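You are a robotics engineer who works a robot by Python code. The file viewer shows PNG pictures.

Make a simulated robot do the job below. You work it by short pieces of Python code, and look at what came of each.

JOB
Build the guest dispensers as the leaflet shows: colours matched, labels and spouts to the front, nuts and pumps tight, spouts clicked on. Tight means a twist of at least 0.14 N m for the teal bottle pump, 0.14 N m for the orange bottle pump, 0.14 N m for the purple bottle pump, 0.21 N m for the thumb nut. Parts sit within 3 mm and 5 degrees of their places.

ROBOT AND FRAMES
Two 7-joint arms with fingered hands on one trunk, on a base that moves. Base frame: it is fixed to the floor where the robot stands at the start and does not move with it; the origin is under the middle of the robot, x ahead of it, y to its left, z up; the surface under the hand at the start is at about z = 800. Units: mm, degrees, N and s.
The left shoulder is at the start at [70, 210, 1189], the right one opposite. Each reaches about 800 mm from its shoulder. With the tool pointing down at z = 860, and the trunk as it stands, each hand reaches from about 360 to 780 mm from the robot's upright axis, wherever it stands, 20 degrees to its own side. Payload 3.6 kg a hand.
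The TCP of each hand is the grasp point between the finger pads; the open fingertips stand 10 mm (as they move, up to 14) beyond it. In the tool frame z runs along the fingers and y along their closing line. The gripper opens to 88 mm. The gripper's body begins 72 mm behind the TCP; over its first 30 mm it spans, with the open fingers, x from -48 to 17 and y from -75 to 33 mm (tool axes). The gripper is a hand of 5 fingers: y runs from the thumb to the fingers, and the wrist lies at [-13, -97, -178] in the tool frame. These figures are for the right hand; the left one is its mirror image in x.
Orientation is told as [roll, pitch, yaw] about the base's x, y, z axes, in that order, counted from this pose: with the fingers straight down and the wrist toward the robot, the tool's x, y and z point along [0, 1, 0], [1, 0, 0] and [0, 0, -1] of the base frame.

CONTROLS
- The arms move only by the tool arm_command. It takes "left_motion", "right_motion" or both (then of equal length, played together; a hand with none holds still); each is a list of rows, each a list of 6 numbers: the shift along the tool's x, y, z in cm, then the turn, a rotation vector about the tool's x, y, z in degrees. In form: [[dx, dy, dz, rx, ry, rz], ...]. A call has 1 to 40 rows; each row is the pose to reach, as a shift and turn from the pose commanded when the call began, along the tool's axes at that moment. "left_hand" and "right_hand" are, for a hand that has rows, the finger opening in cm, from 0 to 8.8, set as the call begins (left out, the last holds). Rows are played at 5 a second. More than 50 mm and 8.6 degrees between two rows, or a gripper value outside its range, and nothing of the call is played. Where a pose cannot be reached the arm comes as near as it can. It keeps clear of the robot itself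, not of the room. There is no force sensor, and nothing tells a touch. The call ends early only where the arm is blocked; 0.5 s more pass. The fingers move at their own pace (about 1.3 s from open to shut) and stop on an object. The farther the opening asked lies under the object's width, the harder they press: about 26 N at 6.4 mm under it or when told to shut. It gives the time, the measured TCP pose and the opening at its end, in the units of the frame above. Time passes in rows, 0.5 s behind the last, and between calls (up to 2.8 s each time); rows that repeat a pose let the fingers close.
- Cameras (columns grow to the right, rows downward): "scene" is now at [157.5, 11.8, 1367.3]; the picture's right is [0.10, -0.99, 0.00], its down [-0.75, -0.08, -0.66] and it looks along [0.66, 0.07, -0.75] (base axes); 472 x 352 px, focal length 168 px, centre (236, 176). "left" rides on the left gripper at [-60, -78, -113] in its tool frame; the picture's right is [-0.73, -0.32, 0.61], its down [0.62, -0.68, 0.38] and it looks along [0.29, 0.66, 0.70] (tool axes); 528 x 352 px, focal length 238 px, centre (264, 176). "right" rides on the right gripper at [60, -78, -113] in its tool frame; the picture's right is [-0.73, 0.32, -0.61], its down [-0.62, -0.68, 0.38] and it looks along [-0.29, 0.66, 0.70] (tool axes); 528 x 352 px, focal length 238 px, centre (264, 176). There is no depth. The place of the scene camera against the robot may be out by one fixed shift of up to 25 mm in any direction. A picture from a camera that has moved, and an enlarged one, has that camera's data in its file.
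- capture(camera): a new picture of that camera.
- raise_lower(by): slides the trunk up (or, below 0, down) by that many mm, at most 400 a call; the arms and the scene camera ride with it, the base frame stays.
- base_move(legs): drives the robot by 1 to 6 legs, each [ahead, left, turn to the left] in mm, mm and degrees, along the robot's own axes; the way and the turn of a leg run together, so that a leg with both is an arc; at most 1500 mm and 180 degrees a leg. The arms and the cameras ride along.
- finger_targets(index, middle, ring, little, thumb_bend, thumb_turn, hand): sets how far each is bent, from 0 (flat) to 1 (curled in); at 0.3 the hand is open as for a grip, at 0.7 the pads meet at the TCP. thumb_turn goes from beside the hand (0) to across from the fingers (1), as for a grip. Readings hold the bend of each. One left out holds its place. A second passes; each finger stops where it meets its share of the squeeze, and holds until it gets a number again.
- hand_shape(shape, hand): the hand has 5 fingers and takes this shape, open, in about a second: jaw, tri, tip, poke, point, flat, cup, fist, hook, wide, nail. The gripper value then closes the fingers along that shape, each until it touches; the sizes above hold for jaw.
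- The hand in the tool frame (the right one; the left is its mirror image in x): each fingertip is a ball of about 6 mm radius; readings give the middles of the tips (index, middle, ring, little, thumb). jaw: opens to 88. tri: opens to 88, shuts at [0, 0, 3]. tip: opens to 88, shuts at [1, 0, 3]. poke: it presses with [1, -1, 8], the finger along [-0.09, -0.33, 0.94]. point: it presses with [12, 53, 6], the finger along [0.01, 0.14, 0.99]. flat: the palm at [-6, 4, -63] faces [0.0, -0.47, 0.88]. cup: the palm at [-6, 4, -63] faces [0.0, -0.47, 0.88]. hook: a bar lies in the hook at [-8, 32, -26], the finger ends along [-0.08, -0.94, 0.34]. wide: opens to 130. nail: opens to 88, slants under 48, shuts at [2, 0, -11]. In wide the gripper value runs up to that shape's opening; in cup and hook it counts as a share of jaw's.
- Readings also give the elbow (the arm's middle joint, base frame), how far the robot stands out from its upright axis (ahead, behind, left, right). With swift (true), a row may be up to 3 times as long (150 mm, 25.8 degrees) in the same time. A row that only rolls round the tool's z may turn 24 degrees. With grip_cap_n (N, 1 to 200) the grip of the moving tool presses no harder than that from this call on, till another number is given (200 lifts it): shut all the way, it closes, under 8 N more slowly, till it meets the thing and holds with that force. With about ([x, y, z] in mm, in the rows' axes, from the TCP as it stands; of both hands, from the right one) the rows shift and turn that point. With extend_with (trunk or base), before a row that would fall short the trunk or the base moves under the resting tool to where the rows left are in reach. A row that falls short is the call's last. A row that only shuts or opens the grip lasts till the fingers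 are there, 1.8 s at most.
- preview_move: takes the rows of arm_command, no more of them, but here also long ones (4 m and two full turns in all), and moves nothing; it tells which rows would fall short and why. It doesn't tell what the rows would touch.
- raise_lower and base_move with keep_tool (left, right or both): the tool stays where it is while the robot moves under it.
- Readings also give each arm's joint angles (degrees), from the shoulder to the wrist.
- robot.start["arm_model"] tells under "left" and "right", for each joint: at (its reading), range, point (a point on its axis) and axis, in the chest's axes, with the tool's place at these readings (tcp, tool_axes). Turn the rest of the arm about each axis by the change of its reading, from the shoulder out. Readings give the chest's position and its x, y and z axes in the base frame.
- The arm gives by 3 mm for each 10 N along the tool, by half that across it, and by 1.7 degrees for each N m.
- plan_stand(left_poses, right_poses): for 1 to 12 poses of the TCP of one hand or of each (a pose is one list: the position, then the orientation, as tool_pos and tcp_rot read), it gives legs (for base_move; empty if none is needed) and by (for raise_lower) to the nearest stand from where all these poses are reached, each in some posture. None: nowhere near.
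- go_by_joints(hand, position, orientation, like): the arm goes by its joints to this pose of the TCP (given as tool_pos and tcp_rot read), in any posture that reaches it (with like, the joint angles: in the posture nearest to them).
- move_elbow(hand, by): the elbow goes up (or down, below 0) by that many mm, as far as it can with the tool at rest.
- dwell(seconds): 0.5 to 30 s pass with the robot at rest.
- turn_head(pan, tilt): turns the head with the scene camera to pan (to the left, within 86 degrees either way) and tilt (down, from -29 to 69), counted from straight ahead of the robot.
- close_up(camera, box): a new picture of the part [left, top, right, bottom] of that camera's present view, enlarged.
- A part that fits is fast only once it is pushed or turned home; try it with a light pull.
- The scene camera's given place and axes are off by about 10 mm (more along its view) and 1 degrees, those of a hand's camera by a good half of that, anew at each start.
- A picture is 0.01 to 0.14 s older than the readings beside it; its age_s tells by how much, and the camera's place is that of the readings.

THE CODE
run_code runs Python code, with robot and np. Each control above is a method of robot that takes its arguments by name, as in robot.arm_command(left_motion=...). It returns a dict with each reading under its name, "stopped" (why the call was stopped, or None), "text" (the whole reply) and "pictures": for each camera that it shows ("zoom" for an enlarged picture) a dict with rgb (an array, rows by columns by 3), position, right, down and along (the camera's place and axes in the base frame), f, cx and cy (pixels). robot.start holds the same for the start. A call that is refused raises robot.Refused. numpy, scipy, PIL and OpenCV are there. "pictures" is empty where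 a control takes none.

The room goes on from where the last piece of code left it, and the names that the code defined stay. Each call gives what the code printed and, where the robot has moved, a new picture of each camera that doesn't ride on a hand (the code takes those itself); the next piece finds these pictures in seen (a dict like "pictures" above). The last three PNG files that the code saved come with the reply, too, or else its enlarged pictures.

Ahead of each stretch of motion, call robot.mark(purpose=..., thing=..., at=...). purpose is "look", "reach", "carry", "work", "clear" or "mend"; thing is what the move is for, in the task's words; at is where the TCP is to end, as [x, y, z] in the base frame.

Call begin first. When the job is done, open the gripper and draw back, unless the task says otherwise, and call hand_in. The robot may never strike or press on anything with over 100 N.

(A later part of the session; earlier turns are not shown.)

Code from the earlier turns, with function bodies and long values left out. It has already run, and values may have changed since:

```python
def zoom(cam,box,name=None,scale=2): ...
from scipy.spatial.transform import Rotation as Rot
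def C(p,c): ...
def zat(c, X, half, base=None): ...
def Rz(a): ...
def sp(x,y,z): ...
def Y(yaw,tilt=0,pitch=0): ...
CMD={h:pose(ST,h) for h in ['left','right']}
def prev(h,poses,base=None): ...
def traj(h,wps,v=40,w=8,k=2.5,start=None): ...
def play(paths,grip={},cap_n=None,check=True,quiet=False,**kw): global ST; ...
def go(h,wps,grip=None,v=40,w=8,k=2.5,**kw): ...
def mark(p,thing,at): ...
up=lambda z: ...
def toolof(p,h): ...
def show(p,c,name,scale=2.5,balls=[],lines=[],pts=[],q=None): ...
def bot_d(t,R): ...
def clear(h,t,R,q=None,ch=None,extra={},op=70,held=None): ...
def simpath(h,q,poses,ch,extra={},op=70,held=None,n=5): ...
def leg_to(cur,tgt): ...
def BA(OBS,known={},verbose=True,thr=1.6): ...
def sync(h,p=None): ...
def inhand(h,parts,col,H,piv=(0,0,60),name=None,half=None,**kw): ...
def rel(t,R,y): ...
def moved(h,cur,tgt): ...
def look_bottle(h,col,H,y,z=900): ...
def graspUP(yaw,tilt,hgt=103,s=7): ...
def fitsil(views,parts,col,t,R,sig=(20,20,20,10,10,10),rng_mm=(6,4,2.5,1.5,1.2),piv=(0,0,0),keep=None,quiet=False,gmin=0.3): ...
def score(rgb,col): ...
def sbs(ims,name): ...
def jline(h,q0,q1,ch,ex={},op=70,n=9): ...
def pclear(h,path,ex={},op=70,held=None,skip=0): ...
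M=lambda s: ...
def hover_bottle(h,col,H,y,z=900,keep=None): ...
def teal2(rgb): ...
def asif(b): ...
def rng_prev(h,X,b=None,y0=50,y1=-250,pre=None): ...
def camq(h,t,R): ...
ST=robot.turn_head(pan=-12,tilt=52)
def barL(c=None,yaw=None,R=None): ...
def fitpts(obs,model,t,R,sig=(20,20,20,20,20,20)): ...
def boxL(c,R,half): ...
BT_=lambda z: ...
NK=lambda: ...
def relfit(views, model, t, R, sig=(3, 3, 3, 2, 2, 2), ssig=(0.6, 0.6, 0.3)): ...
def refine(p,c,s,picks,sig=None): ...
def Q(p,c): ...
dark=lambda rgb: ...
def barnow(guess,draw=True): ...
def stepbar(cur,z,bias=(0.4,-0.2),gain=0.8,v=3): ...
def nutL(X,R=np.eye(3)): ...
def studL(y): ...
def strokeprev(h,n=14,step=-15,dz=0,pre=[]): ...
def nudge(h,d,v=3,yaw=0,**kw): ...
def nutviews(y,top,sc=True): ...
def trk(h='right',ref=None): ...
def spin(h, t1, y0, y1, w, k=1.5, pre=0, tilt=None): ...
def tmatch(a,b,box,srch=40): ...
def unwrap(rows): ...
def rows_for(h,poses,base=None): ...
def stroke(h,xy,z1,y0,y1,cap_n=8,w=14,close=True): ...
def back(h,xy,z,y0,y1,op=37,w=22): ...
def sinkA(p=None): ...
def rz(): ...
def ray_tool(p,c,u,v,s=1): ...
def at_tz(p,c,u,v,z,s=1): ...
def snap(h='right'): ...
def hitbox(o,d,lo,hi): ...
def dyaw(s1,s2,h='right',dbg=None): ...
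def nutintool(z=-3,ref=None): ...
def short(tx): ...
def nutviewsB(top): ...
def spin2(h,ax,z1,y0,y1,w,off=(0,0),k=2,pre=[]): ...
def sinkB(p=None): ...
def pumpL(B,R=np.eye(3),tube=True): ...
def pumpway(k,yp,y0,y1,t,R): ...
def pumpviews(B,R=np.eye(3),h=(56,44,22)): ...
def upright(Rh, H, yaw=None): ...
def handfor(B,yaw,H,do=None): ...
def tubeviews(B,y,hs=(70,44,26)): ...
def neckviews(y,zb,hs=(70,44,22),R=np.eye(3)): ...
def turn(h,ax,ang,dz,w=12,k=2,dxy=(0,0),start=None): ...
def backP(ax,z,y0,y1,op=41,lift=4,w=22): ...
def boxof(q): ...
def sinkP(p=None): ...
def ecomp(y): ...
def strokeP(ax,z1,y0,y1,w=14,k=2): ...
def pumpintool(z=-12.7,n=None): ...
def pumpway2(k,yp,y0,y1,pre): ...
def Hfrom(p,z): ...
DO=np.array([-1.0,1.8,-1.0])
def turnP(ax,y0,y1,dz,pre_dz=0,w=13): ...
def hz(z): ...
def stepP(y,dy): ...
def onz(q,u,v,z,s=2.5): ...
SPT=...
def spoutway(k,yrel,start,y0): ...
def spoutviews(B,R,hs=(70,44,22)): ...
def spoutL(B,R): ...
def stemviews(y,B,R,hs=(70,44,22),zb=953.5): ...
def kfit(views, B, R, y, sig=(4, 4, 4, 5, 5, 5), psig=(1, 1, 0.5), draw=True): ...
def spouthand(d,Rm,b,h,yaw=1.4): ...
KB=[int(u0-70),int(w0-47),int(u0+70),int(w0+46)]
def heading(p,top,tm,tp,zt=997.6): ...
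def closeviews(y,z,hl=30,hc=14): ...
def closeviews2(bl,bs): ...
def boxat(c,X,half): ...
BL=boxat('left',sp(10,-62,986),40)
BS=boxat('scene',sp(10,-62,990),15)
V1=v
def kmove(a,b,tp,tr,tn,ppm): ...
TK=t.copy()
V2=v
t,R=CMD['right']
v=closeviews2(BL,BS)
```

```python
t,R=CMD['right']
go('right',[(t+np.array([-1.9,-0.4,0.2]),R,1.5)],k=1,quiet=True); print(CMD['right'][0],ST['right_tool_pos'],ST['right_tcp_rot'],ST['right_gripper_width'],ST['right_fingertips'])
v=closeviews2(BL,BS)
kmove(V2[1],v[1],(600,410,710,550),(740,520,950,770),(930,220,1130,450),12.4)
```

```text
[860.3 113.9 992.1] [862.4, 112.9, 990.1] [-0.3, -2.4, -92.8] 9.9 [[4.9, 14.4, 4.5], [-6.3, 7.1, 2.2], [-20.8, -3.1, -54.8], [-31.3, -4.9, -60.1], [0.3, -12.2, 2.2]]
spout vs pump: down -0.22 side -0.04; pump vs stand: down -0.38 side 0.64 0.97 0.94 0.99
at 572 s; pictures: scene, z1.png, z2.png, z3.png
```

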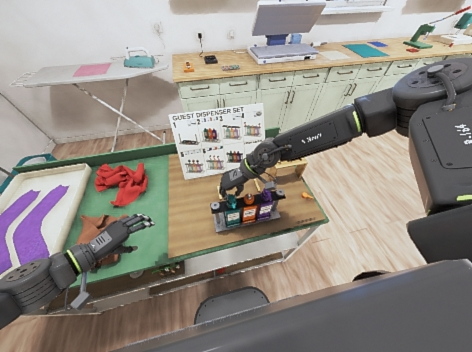

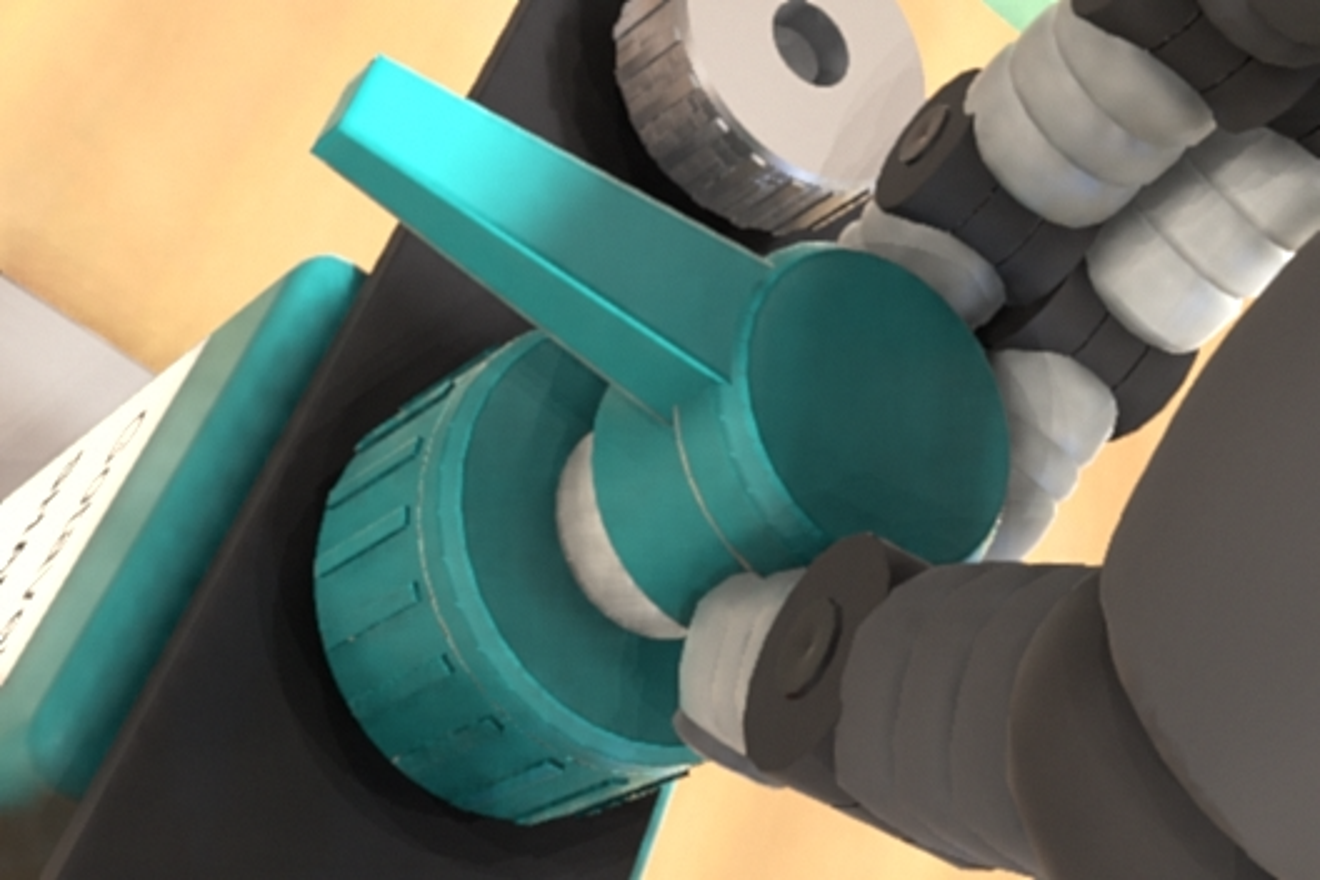

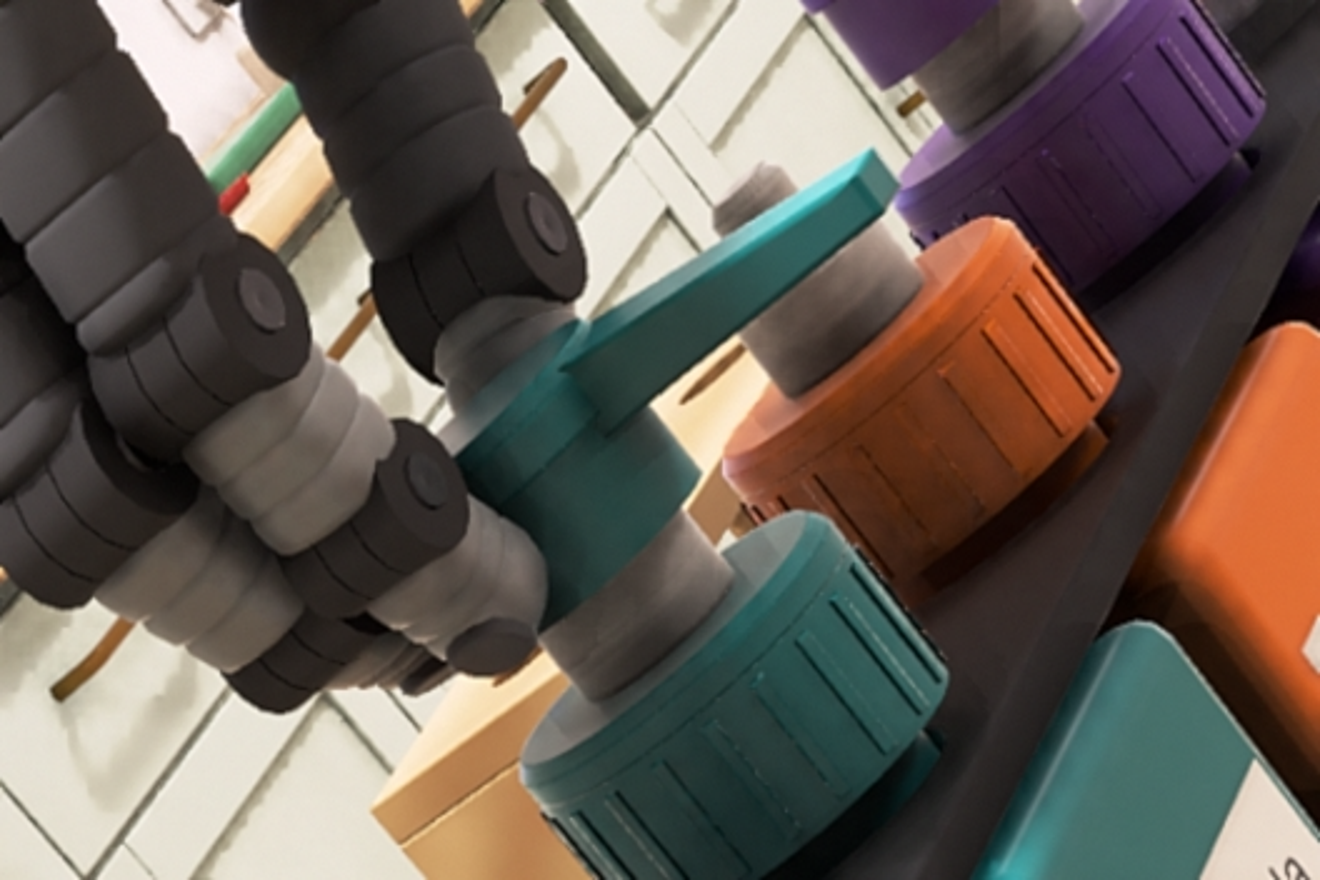

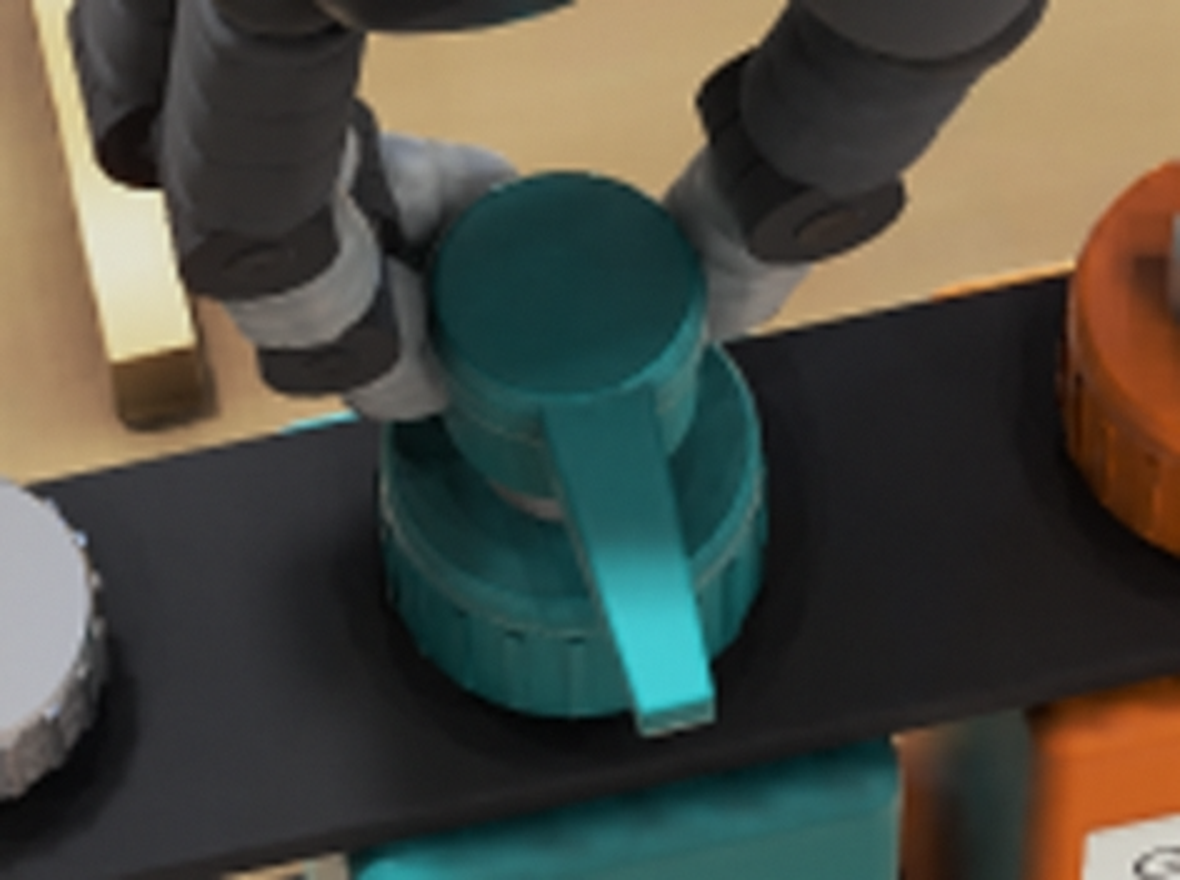

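```python
t,R=CMD['right']
mark('clear','teal spout',t+up(35))
r=play({'right':[(t+np.array([0.8,0,-2.8]),R)]*3},{'right':42},cap_n=8,quiet=True)
t=CMD['right'][0]
SPT['so']=(np.array([820.4,455.2]),47.3,0)
for yrel in (-112,-108,-105,-100,-95,-90):
    ps=spoutway('so',yrel,t,-92)+[(sp(0,0,981),Y(yrel+1.65))]
    tx=prev('right',ps); print(yrel,short(tx))
print(tx[:900])
```

```text
-112 8 row 8: joint 3, 6 at its end (1 is at the shoulder
-108 8, 10 row 8: joint 3, 6 at its end (1 is at the shoulder
-105 7, 8, 10 row 7: joint 3, 6 at its end (1 is at the shoulder
-100 5, 7, 8, 9, 10 row 5: joint 3, 6 at its end (1 is at the shoulder
-95 5, 6, 7, 8, 9, 10 row 5: joint 3, 6 at its end (1 is at the shoulder
-90 5, 6, 7, 8, 9, 10 row 5: joint 3, 6 at its end (1 is at the shoulder
right hand would fall short: row 5, 6, 7, 8, 9, 10 (row 5: joint 3, 6 at its end (1 is at the shoulder); short by 35.0 mm and 5.0 degrees; another posture of the arm reaches the last pose; with extend_with the robot looks for a place from which the rows are in reach)
right fingertips at the last pose, as now bent (base frame): [[874.0, 145.0, 978.0], [861.0, 148.0, 979.0], [846.0, 177.0, 1033.0], [836.0, 178.0, 1038.0], [866.0, 199.0, 980.0]]
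at 573 s; pictures: scene
```

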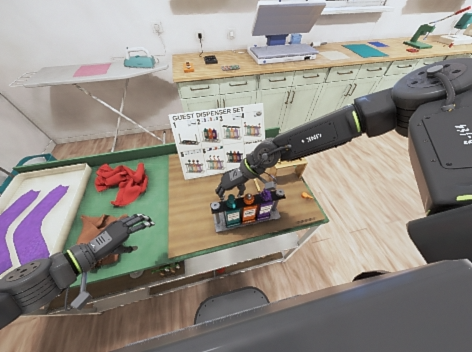

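```python
def YT(yaw,ty=0,tx=0): return Y(yaw)@Rot.from_rotvec(np.radians([tx,ty,0])).as_matrix()
def spoutway2(yrel,ty,tx,start,y0):
    c,a,ny=SPT['so']; yp=yrel+a; N=sp(0,ny,0); G=np.r_[c,0]
    ps=[(np.r_[start[:2],1032],Y(y0))]
    for f in (0.25,0.5,0.75): ps.append((np.r_[start[:2]+(c-start[:2])*f,1036 if f<0.6 else 1000],YT(y0+(yp-y0)*f*0.7,ty*f,tx*f)))
    Rp=YT(yp,ty,tx); Rq=YT(yrel+1.65,ty,tx)
    ps+=[(G+up(920),Rp),(G+up(860),Rp),(G+up(820),Rp),(G+up(880),Rp),(G+up(980),YT(yp-15,ty,tx)),((G+N)/2+up(1040),YT((yp+yrel)/2-10,ty,tx)),(N+up(1025),Rq),(N+up(981),Rq)]
    return ps
for yrel in (-105,-100,-95,-90):
    for ty,tx in ((8,0),(-8,0),(14,0),(-14,0),(0,5),(0,-5)):
        print(yrel,ty,tx,short(prev('right',spoutway2(yrel,ty,tx,t,-92))))
print(robot.plan_stand(right_poses=[[820.4,455.2,822,0,0,-43],[866,175,985,0,0,-88],[820.4,455.2,1000,0,0,-55]]))
```

```text
-105 8 0 5, 6, 7, 8 row 5: joint 3, 6 at its end (1 is at the shoulder
-105 -8 0 7 row 7: joint 3, 6 at its end (1 is at the shoulder
-105 14 0 5, 6, 7, 8, 9 row 5: joint 3, 6 at its end (1 is at the shoulder
-105 -14 0 ok
-105 0 5 ok
-105 0 -5 5, 6, 7, 8, 9 row 5: joint 3, 6 at its end (1 is at the shoulder
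-100 8 0 5, 6, 7, 8, 9 row 5: joint 3, 6 at its end (1 is at the shoulder
-100 -8 0 7 row 7: joint 3, 6 at its end (1 is at the shoulder
-100 14 0 5, 6, 7, 8, 9 row 5: joint 3, 6 at its end (1 is at the shoulder
-100 -14 0 7 row 7: joint 6 at its end (1 is at the shoulder)
-100 0 5 ok
-100 0 -5 5, 6, 7, 8, 9 row 5: joint 3, 6 at its end (1 is at the shoulder
-95 8 0 5, 6, 7, 8, 9 row 5: joint 3, 6 at its end (1 is at the shoulder
-95 -8 0 7, 8 row 7: joint 3, 6 at its end (1 is at the shoulder
-95 14 0 5, 6, 7, 8, 9, 10 row 5: joint 3, 6 at its end (1 is at the shoulder
-95 -14 0 7 row 7: joint 3, 6 at its end (1 is at the shoulder
-95 0 5 7 row 7: joint 6 at its end (1 is at the shoulder)
-95 0 -5 5, 6, 7, 8, 9 row 5: joint 3, 6 at its end (1 is at the shoulder
-90 8 0 5, 6, 7, 8, 9 row 5: joint 3, 6 at its end (1 is at the shoulder
-90 -8 0 6, 7, 8 row 6: joint 3, 6 at its end (1 is at the shoulder
-90 14 0 5, 6, 7, 8, 9, 10 row 5: joint 3, 6 at its end (1 is at the shoulder
-90 -14 0 6, 7, 8 row 6: joint 3, 6 at its end (1 is at the shoulder
-90 0 5 7 row 7: joint 3, 6 at its end (1 is at the shoulder
-90 0 -5 5, 6, 7, 8, 9 row 5: joint 3, 6 at its end (1 is at the shoulder
{'stopped': None, 'text': 'legs: [[0.0, -150.0, 0.0]]\nby: -200.0', 'legs': [[0.0, -150.0, 0.0]], 'by': -200.0, 'pictures': {}}
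at 573 s; pictures: scene
```

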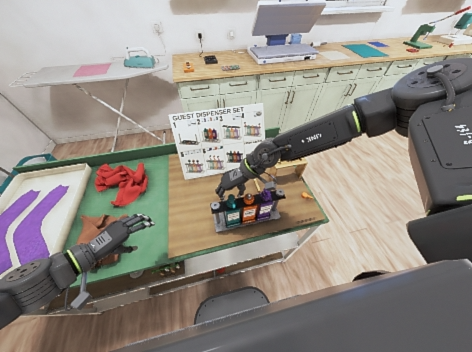

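```python
t,R=CMD['right']; c=SPT['so'][0]; G=np.r_[c,0]+DO; yp=-53; Rp=YT(yp,0,5)
wps=[(t+up(18),R,14),(t+up(42),Y(-92),25),(np.array([835,250,1036.]),YT(-85,0,1.5)),(np.array([820,410,1000.]),YT(-68,0,4)),(G+up(920),YT(-57,0,5)),(G+up(875),Rp,35),(G+up(848),Rp,14)]
pa=traj('right',wps,40,8,2.5); ok=short(prev('right',pa+[(G+up(821),Rp)])); print(len(pa),ok); assert ok=='ok'
mark('reach','orange spout',np.r_[c,825])
r=play({'right':pa},quiet=True); print(r['stopped'],ST['right_tool_pos'],ST['right_tcp_rot'],ST['right_joint angles'])
L=spoutL(np.r_[c,811.6],Rz(47.3)); a=zat('right',np.r_[c+[7,7],820],70); show(a,'right','z1.png',lines=L)
b=zoom('left',BL); show(b,'left','z2.png')
c3=zat('scene',sp(10,-62,990),15); show(c3,'scene','z3.png')
```

```text
18 ok
None [820.7, 456.2, 848.0] [0.0, 5.2, -52.8] [66.1, 41.9, -115.3, 35.0, -43.0, 77.9, 32.5]
at 578 s; pictures: scene, z1.png, z2.png, z3.png
```

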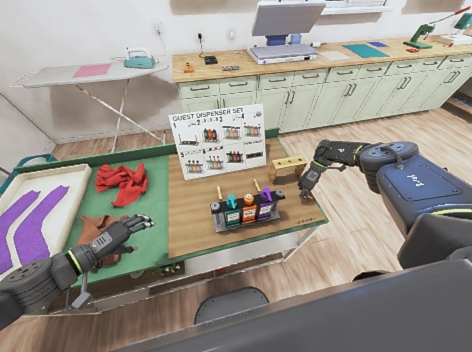

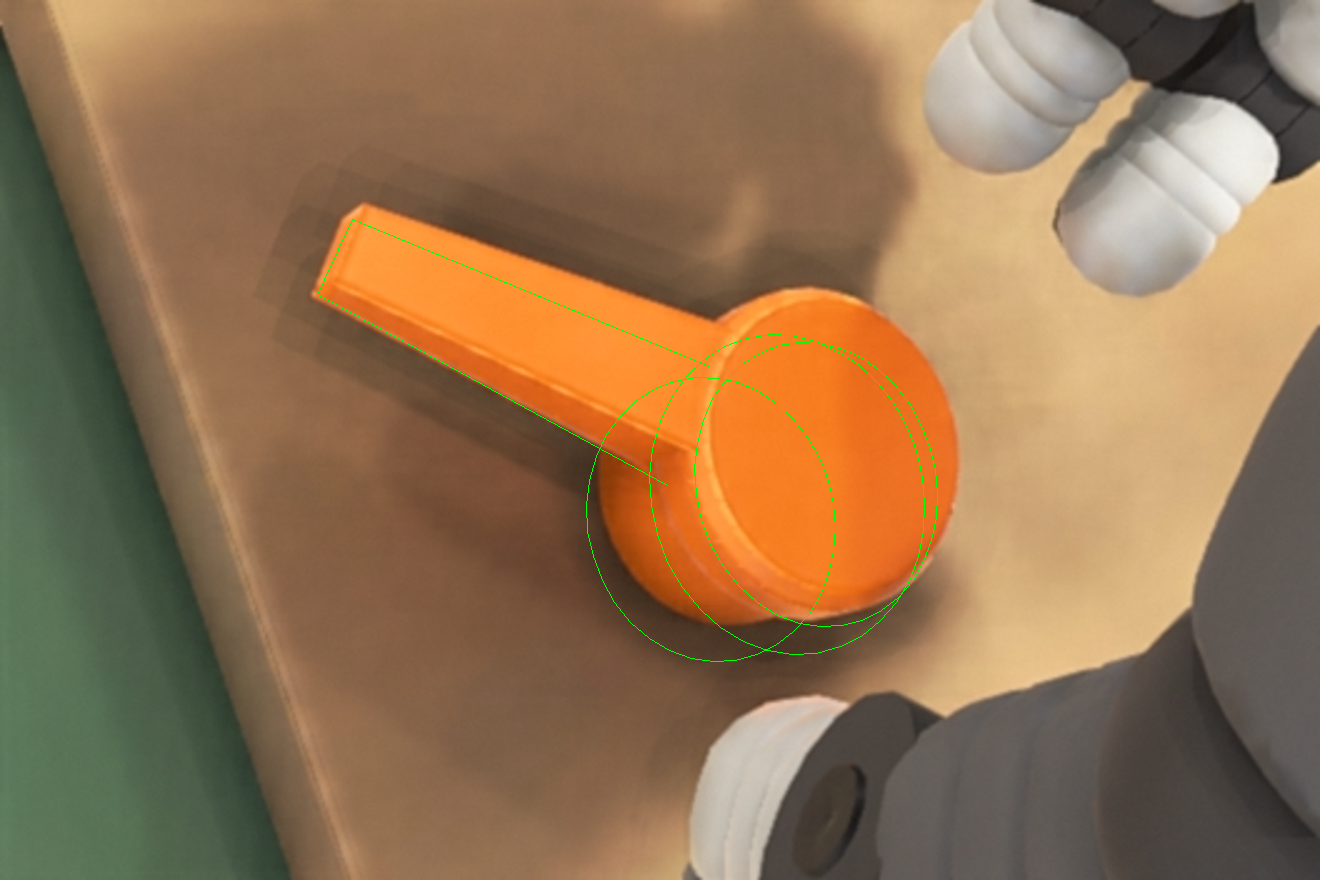

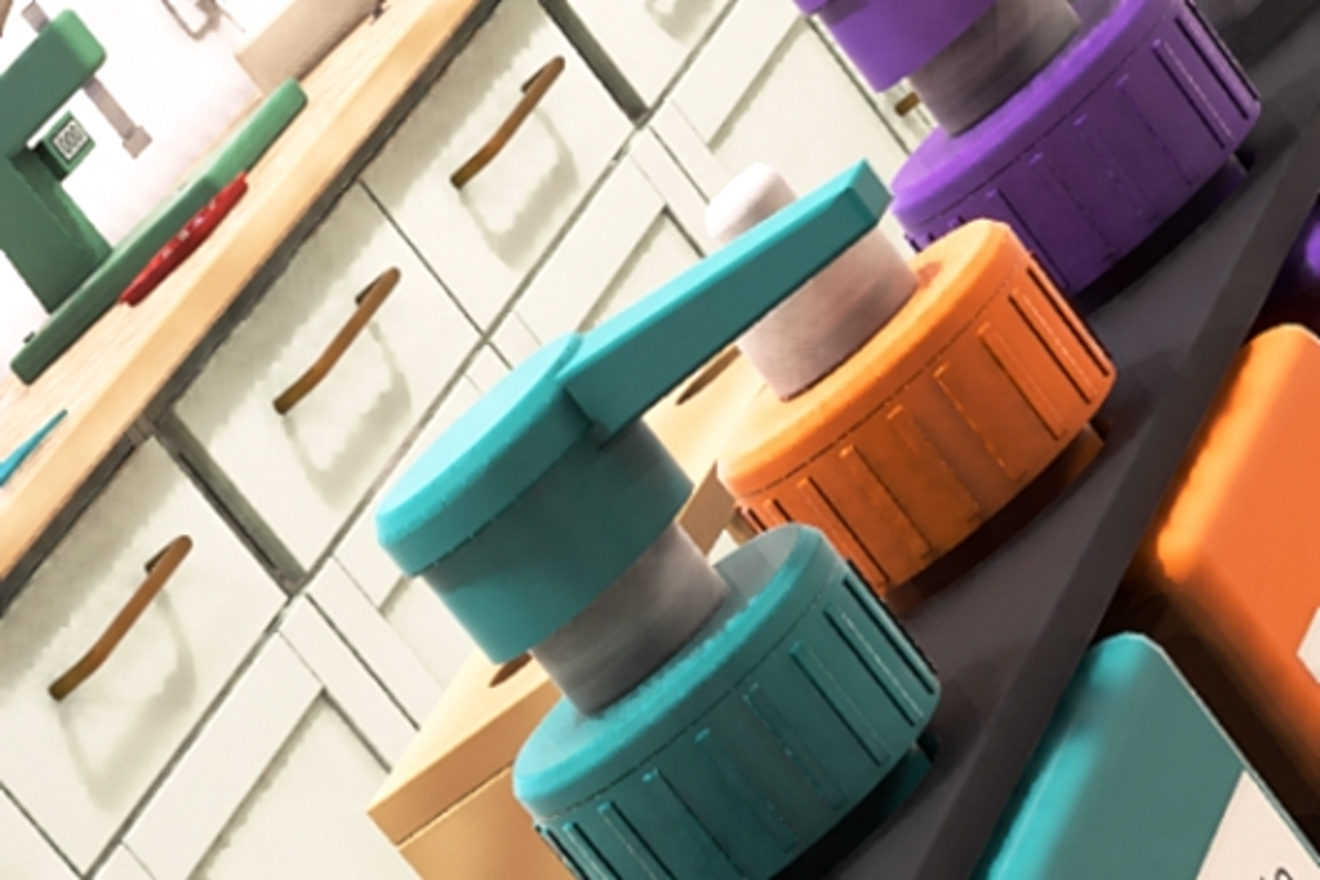

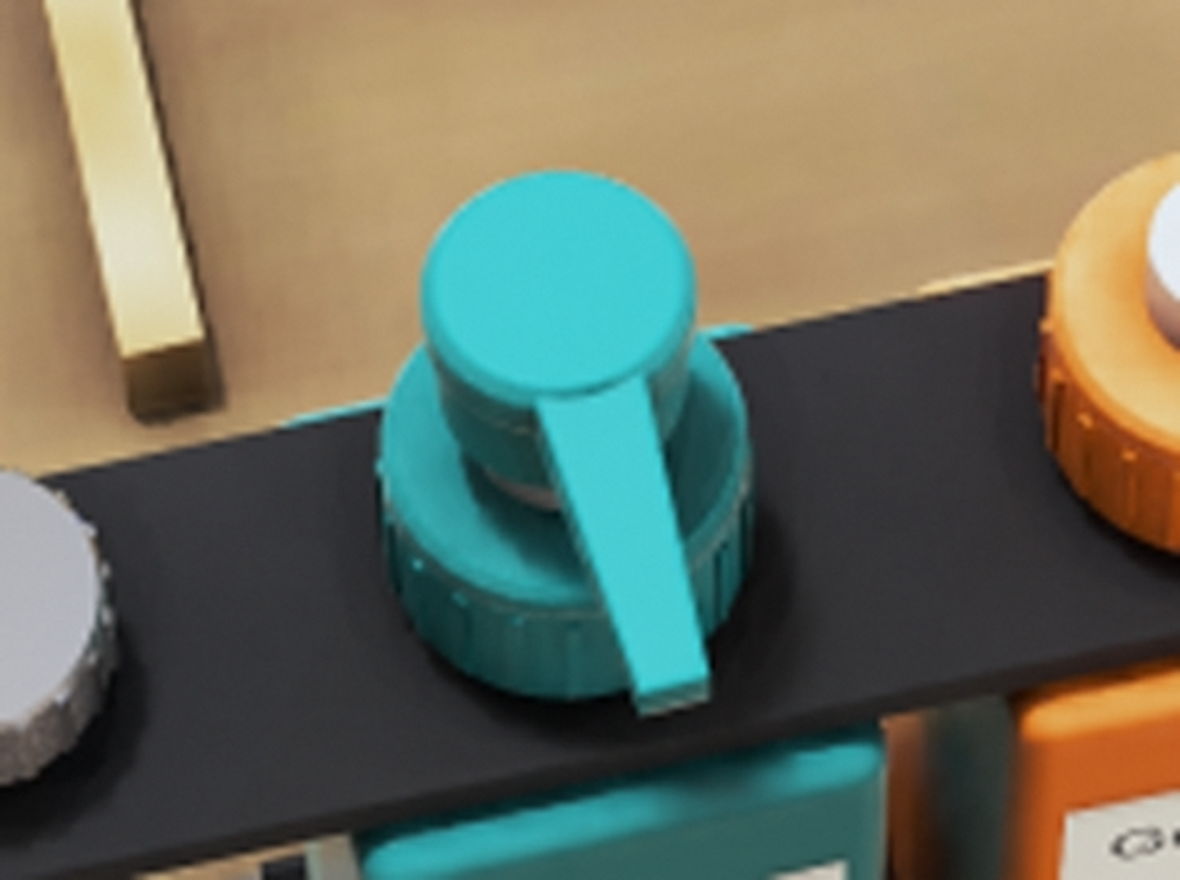

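```python
heading(c3,(559,281),(639,697),(708,680),zt=997.9)
qr=C(a,'right'); A=onz(qr,834,438,828.0); T=toolof(a,'right'); print(A,T[0])
B=(onz(qr,366,205,823.5)+onz(qr,333,278,823.5))/2; print(np.degrees(np.arctan2(*(B-A)[1::-1])))
t,R=CMD['right']; dxy=(A-T[0])[:2]+ (R@np.array([0,0.5,0]))[:2]; t1=np.r_[t[:2]+dxy,t[2]-(T[0][2]-824.3)]; print(t1-t)
go('right',[(np.r_[t1[:2],t[2]-8],R),(t1,R)],grip=36,v=7,k=1.5,quiet=True); print(ST['right_tool_pos'],ST['right_fingertips'],ST['right_joint angles'])
a0=zoom('right',KB); show(a0,'right','z1.png')
```

```text
top [866.1 112.  997.9] len 37.9 heading 3.3
[823. 453. 828.] [821.5 455.8 848.4]
50.47827483562416
[  1.9  -3.2 -24.1]
[821.7, 452.8, 824.6] [[6.9, 24.3, 2.8], [-6.8, 23.1, 3.1], [-20.5, -6.0, -47.4], [-31.1, -7.1, -52.6], [0.2, -25.6, 1.8]] [61.2, 36.7, -113.8, 24.9, -41.4, 79.4, 28.5]
at 579 s; pictures: scene, z1.png
```

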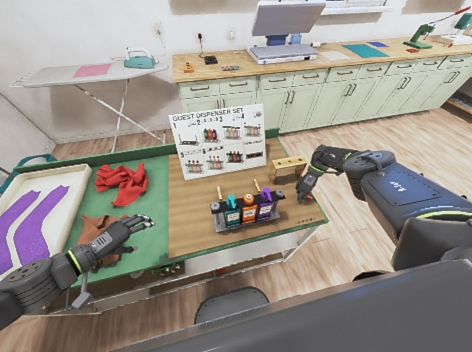

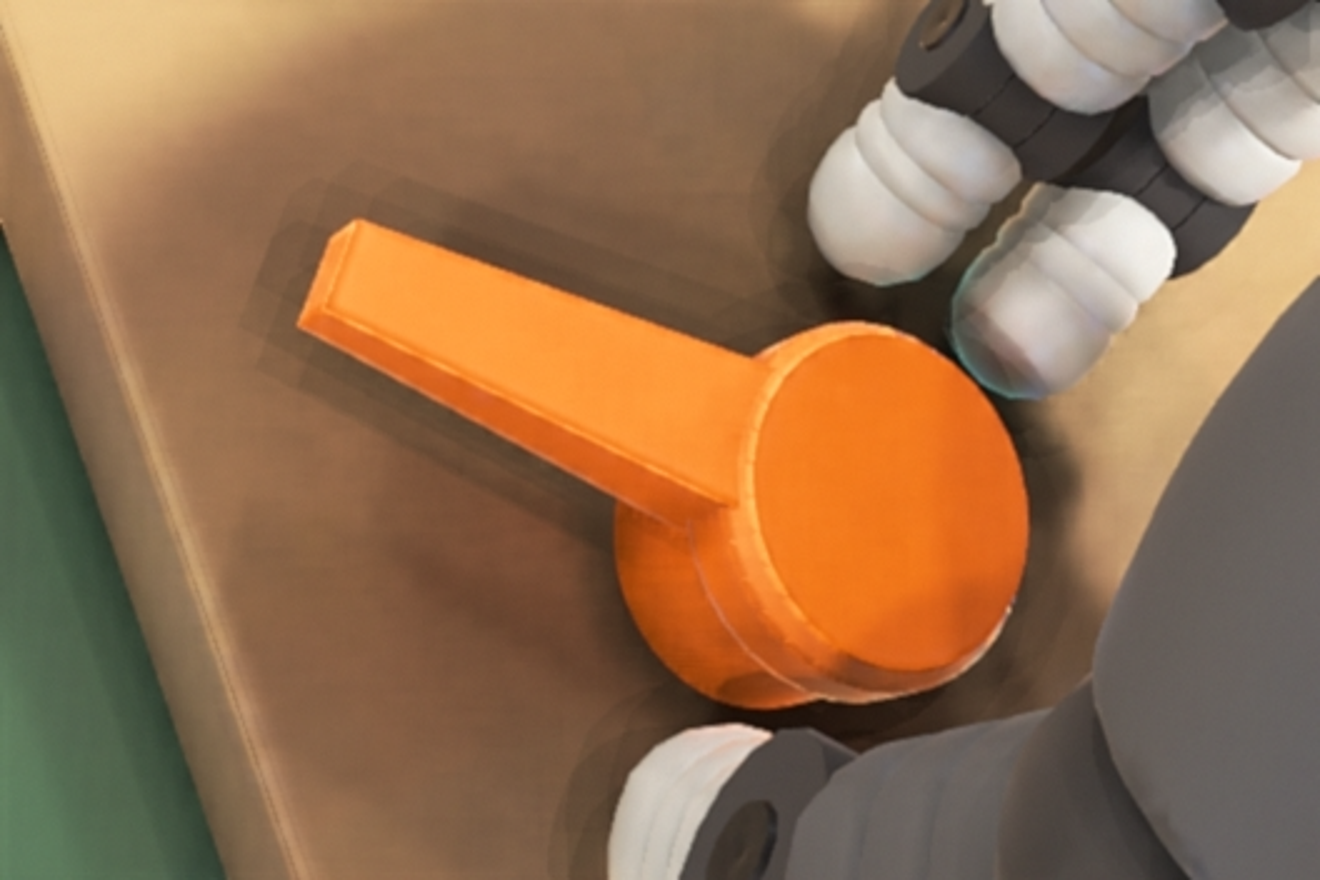

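```python
t,R=CMD['right']; t=t+R@np.array([0,-0.7,0])
play({'right':[(t,R)]*3},{'right':0},cap_n=8,quiet=True); print(ST['right_gripper_width'],ST['right_fingertips'])
mark('carry','orange spout',sp(0,0,991))
go('right',[(t+up(15),R)],v=7,k=1.5,quiet=True); print(ST['right_tool_pos'],ST['right_gripper_width'],ST['right_fingertips'])
a0=zoom('right',KB); show(a0,'right','z1.png')
c3=zat('scene',np.array([830,462,838.]),16); show(c3,'scene','z2.png')
```

```text
16.8 [[7.4, 12.6, 3.1], [-7.6, 9.5, 3.7], [-21.2, -4.3, -53.0], [-31.0, -6.0, -58.0], [0.2, -18.6, 2.2]]
[822.1, 453.1, 838.4] 16.9 [[7.4, 12.6, 3.1], [-7.6, 9.5, 3.7], [-20.7, -3.8, -54.2], [-31.0, -4.9, -58.9], [0.2, -18.6, 2.2]]
at 583 s; pictures: scene, z1.png, z2.png
```

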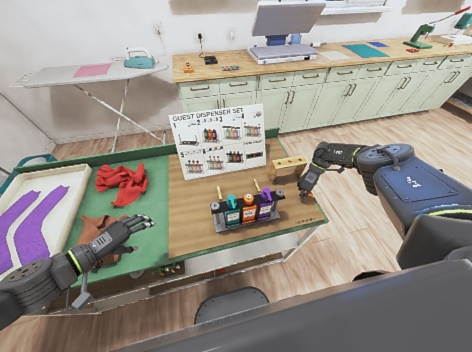

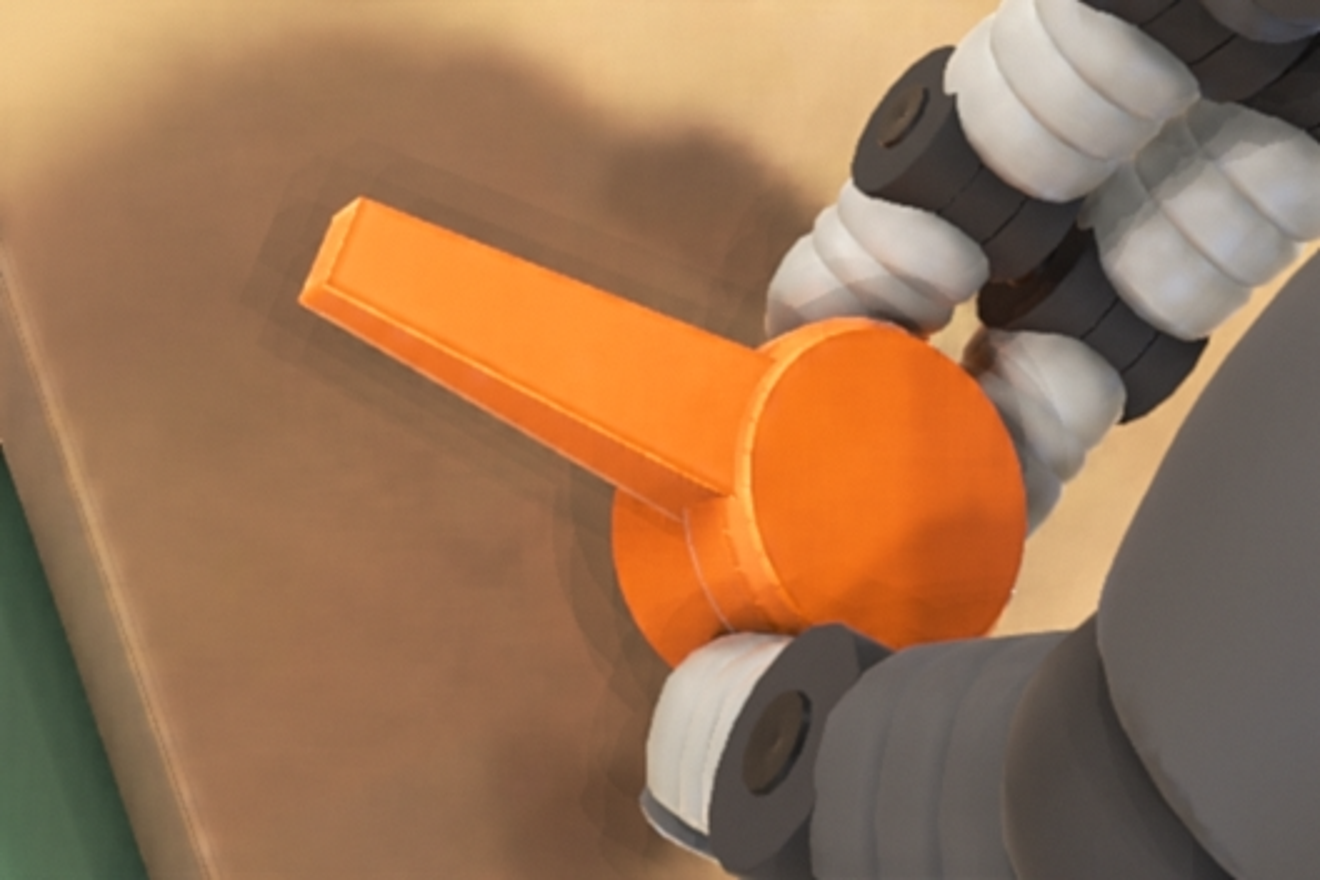

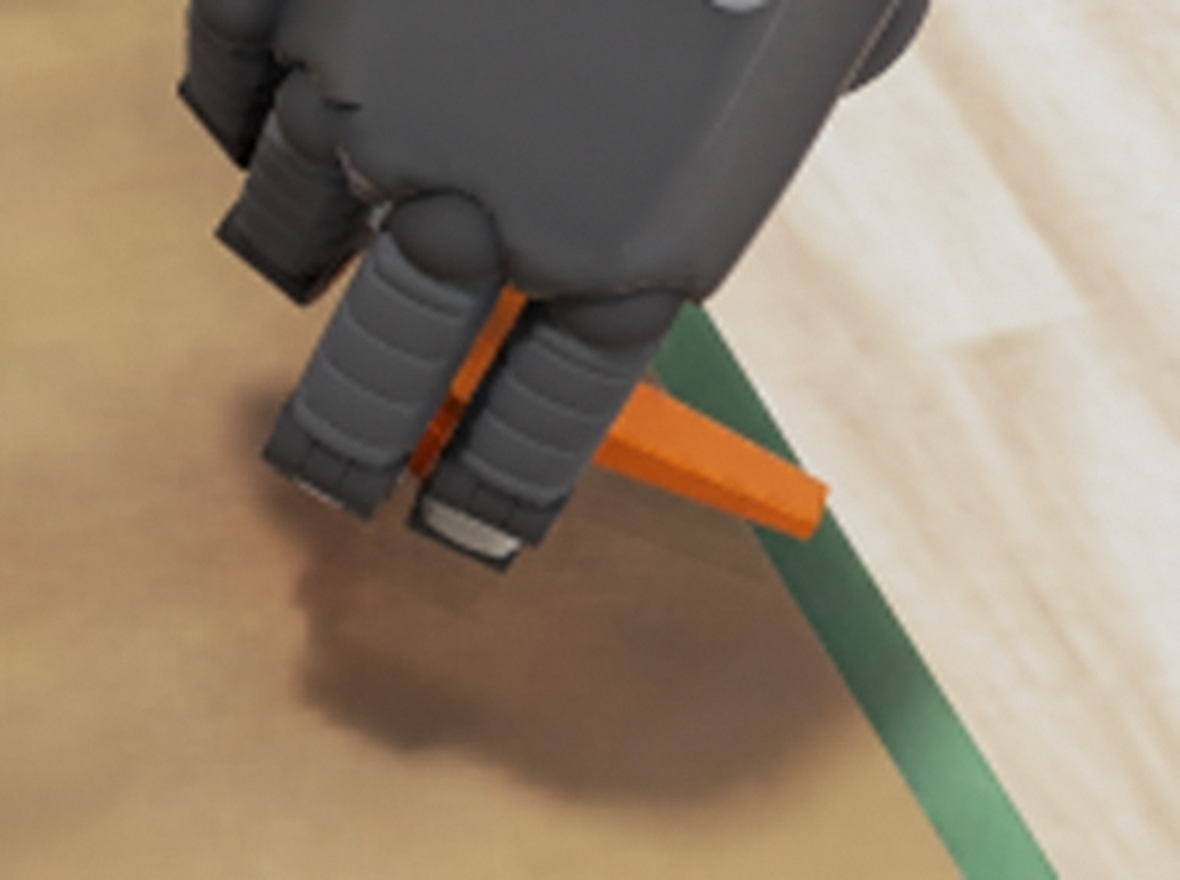

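```python
t,R=CMD['right']; N=sp(0,0,0); Gp=N+[-2.6,0.5,0]; RK=YT(-101,0,4.5)
wps=[(np.r_[t[:2],890],YT(-57,0,5),30),(np.array([818,440,980.]),YT(-72,0,5)),(np.array([815,360,1036.]),YT(-88,0,5)),(np.array([832,235,1040.]),RK),(Gp+up(1032)+[-3,6,0],RK,30),(Gp+up(1007.5),RK,9)]
pa=traj('right',wps,40,8,2.5); ok=short(prev('right',pa+[(Gp+up(980),YT(-106,0,0))])); print(len(pa),ok); assert ok=='ok'
r=play({'right':pa},quiet=True); print(r['stopped'],ST['right_tool_pos'],ST['right_tcp_rot'],ST['right_gripper_width'],ST['right_fingertips'],ST["right joints allow a turn about the tool's z of"])
BL=boxat('left',sp(10,0,993),36); BS=boxat('scene',sp(10,0,995),15)
v=closeviews2(BL,BS)
```

```text
17 ok
None [864.5, 171.0, 1009.3] [-0.1, 4.8, -100.9] 15.8 [[7.4, 12.6, 3.1], [-6.9, 8.8, 2.6], [-21.4, -3.0, -54.4], [-30.8, -4.5, -58.6], [0.2, -16.9, 2.0]] [0.0, -330.0]
at 587 s; pictures: scene, z1.png, z2.png, z3.png
```

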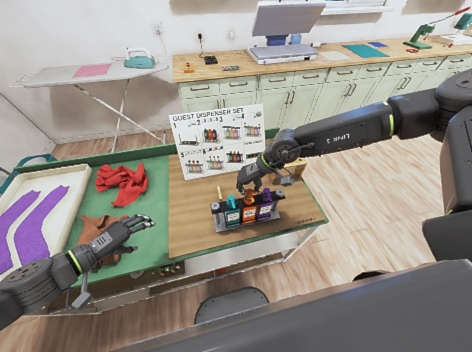

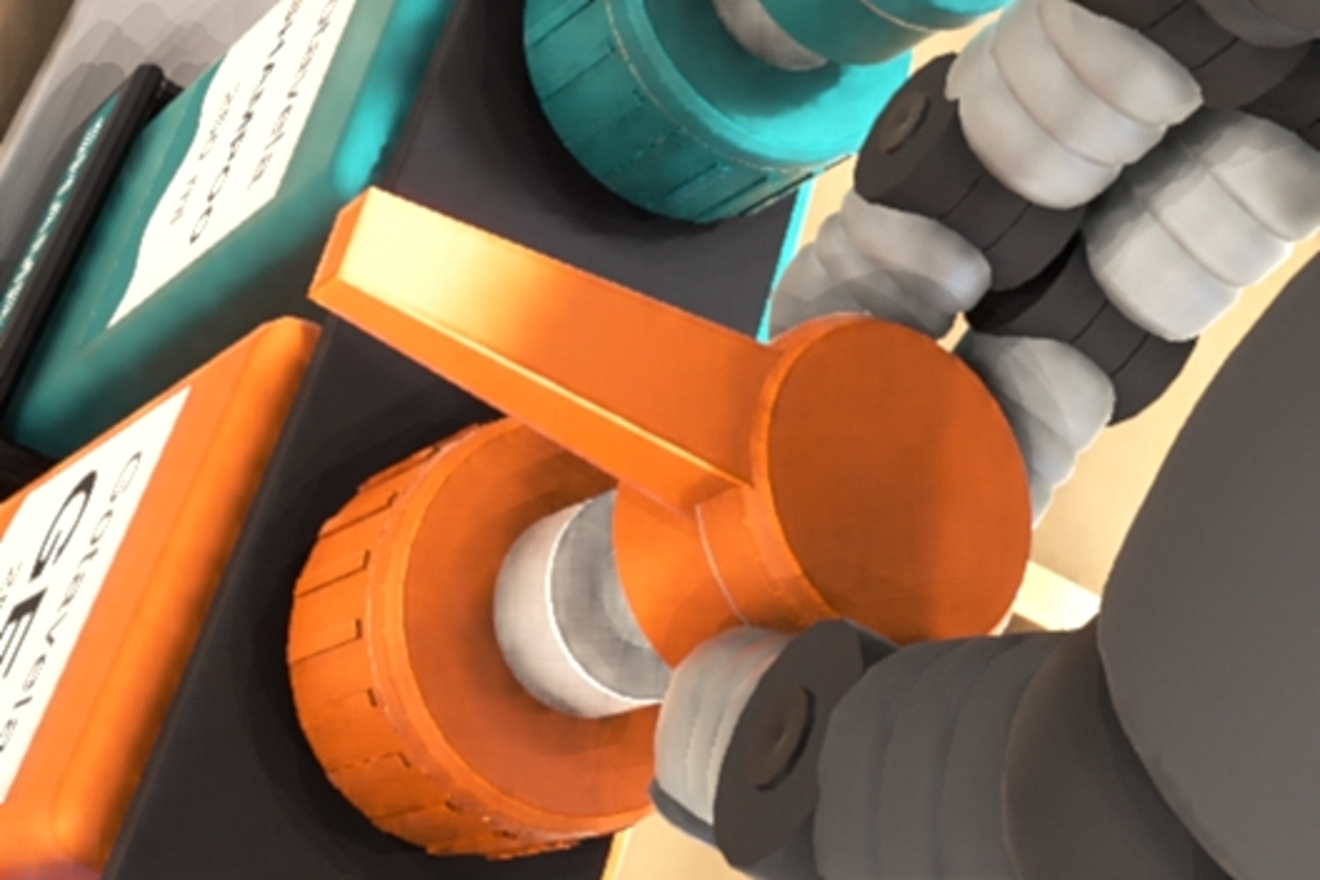

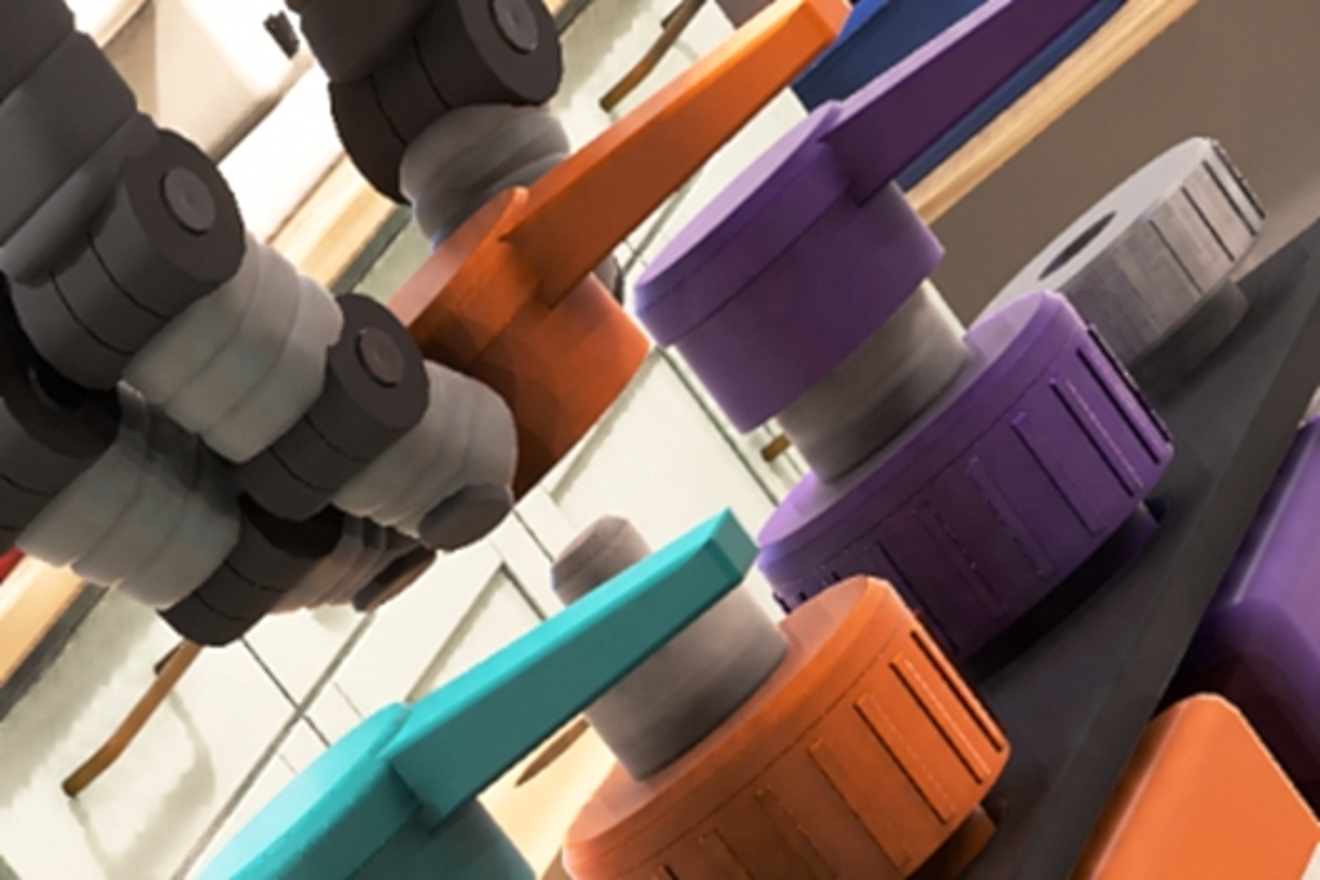

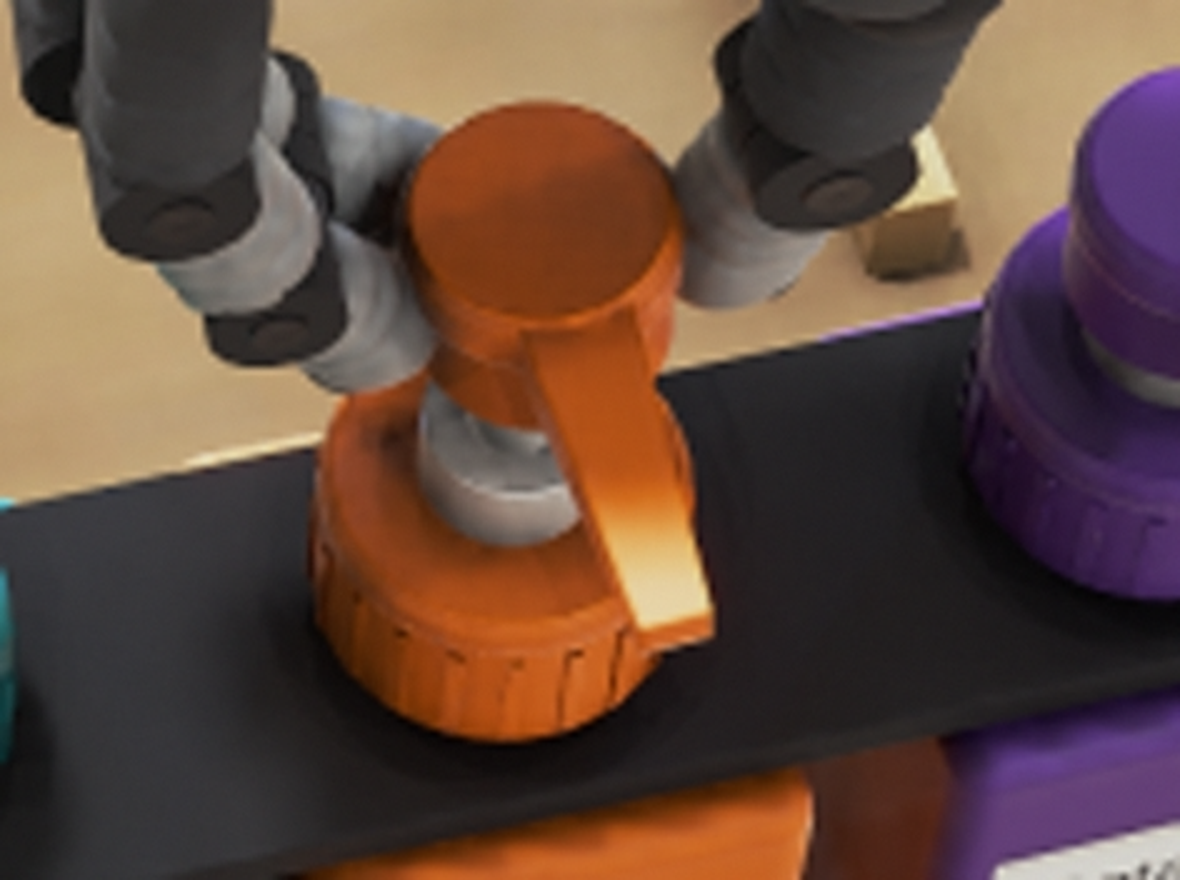

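```python
views=[(v[0],'right',{'top':[(766,445),(778,380),(812,335),(865,320),(920,335),(975,375),(1015,440),(1031,515),(1022,580),(995,628),(835,610),(795,555),(772,495)],'bot':[(616,485),(612,525),(620,575),(643,630),(670,665)],'t-':(373,188),'t+':(337,275),
   'boss':[(549,580),(556,535),(585,502),(558,635),(590,680),(630,698),(660,698)]}),
 (v[1],'left',{'bot':[(648,350),(615,400),(570,452),(520,498)],'stemc':(581,542),'t-':(803,3)}),
 (v[2],'scene',{'top':[(410,205),(440,140),(535,102),(610,120),(658,165),(671,215),(640,285),(555,318),(485,308),(432,265)],'t-':(637,627),'t+':(712,612),'bot':[(437,380),(475,414),(530,428),(665,365)],'boss':[(422,420),(450,466),(510,490),(560,483)],'ctop':[(322,470),(345,555),(415,607),(500,620),(590,603)]})]
d,Rm,b,S=kfit(views,N+up(998),Rz(1.5),0,sig=(3,3,3,4,4,4))
```

```text
max res 4.9 | spout bottom - boss top [2.16, 1.25, 18.58] sd [0.28, 0.26, 0.29] | rpy [4.8, -2.1, 1.2] sd [0.7, 0.7, 0.2] | pump shift [-0.4, -1.1, -0.1] {'H': 16.92, 'rt': 10.73, 'rb': 10.75, 'L': 37.57, 'tz': 12.43, 'w': 3.05}
at 587 s; pictures: z1.png, z2.png, z3.png
```

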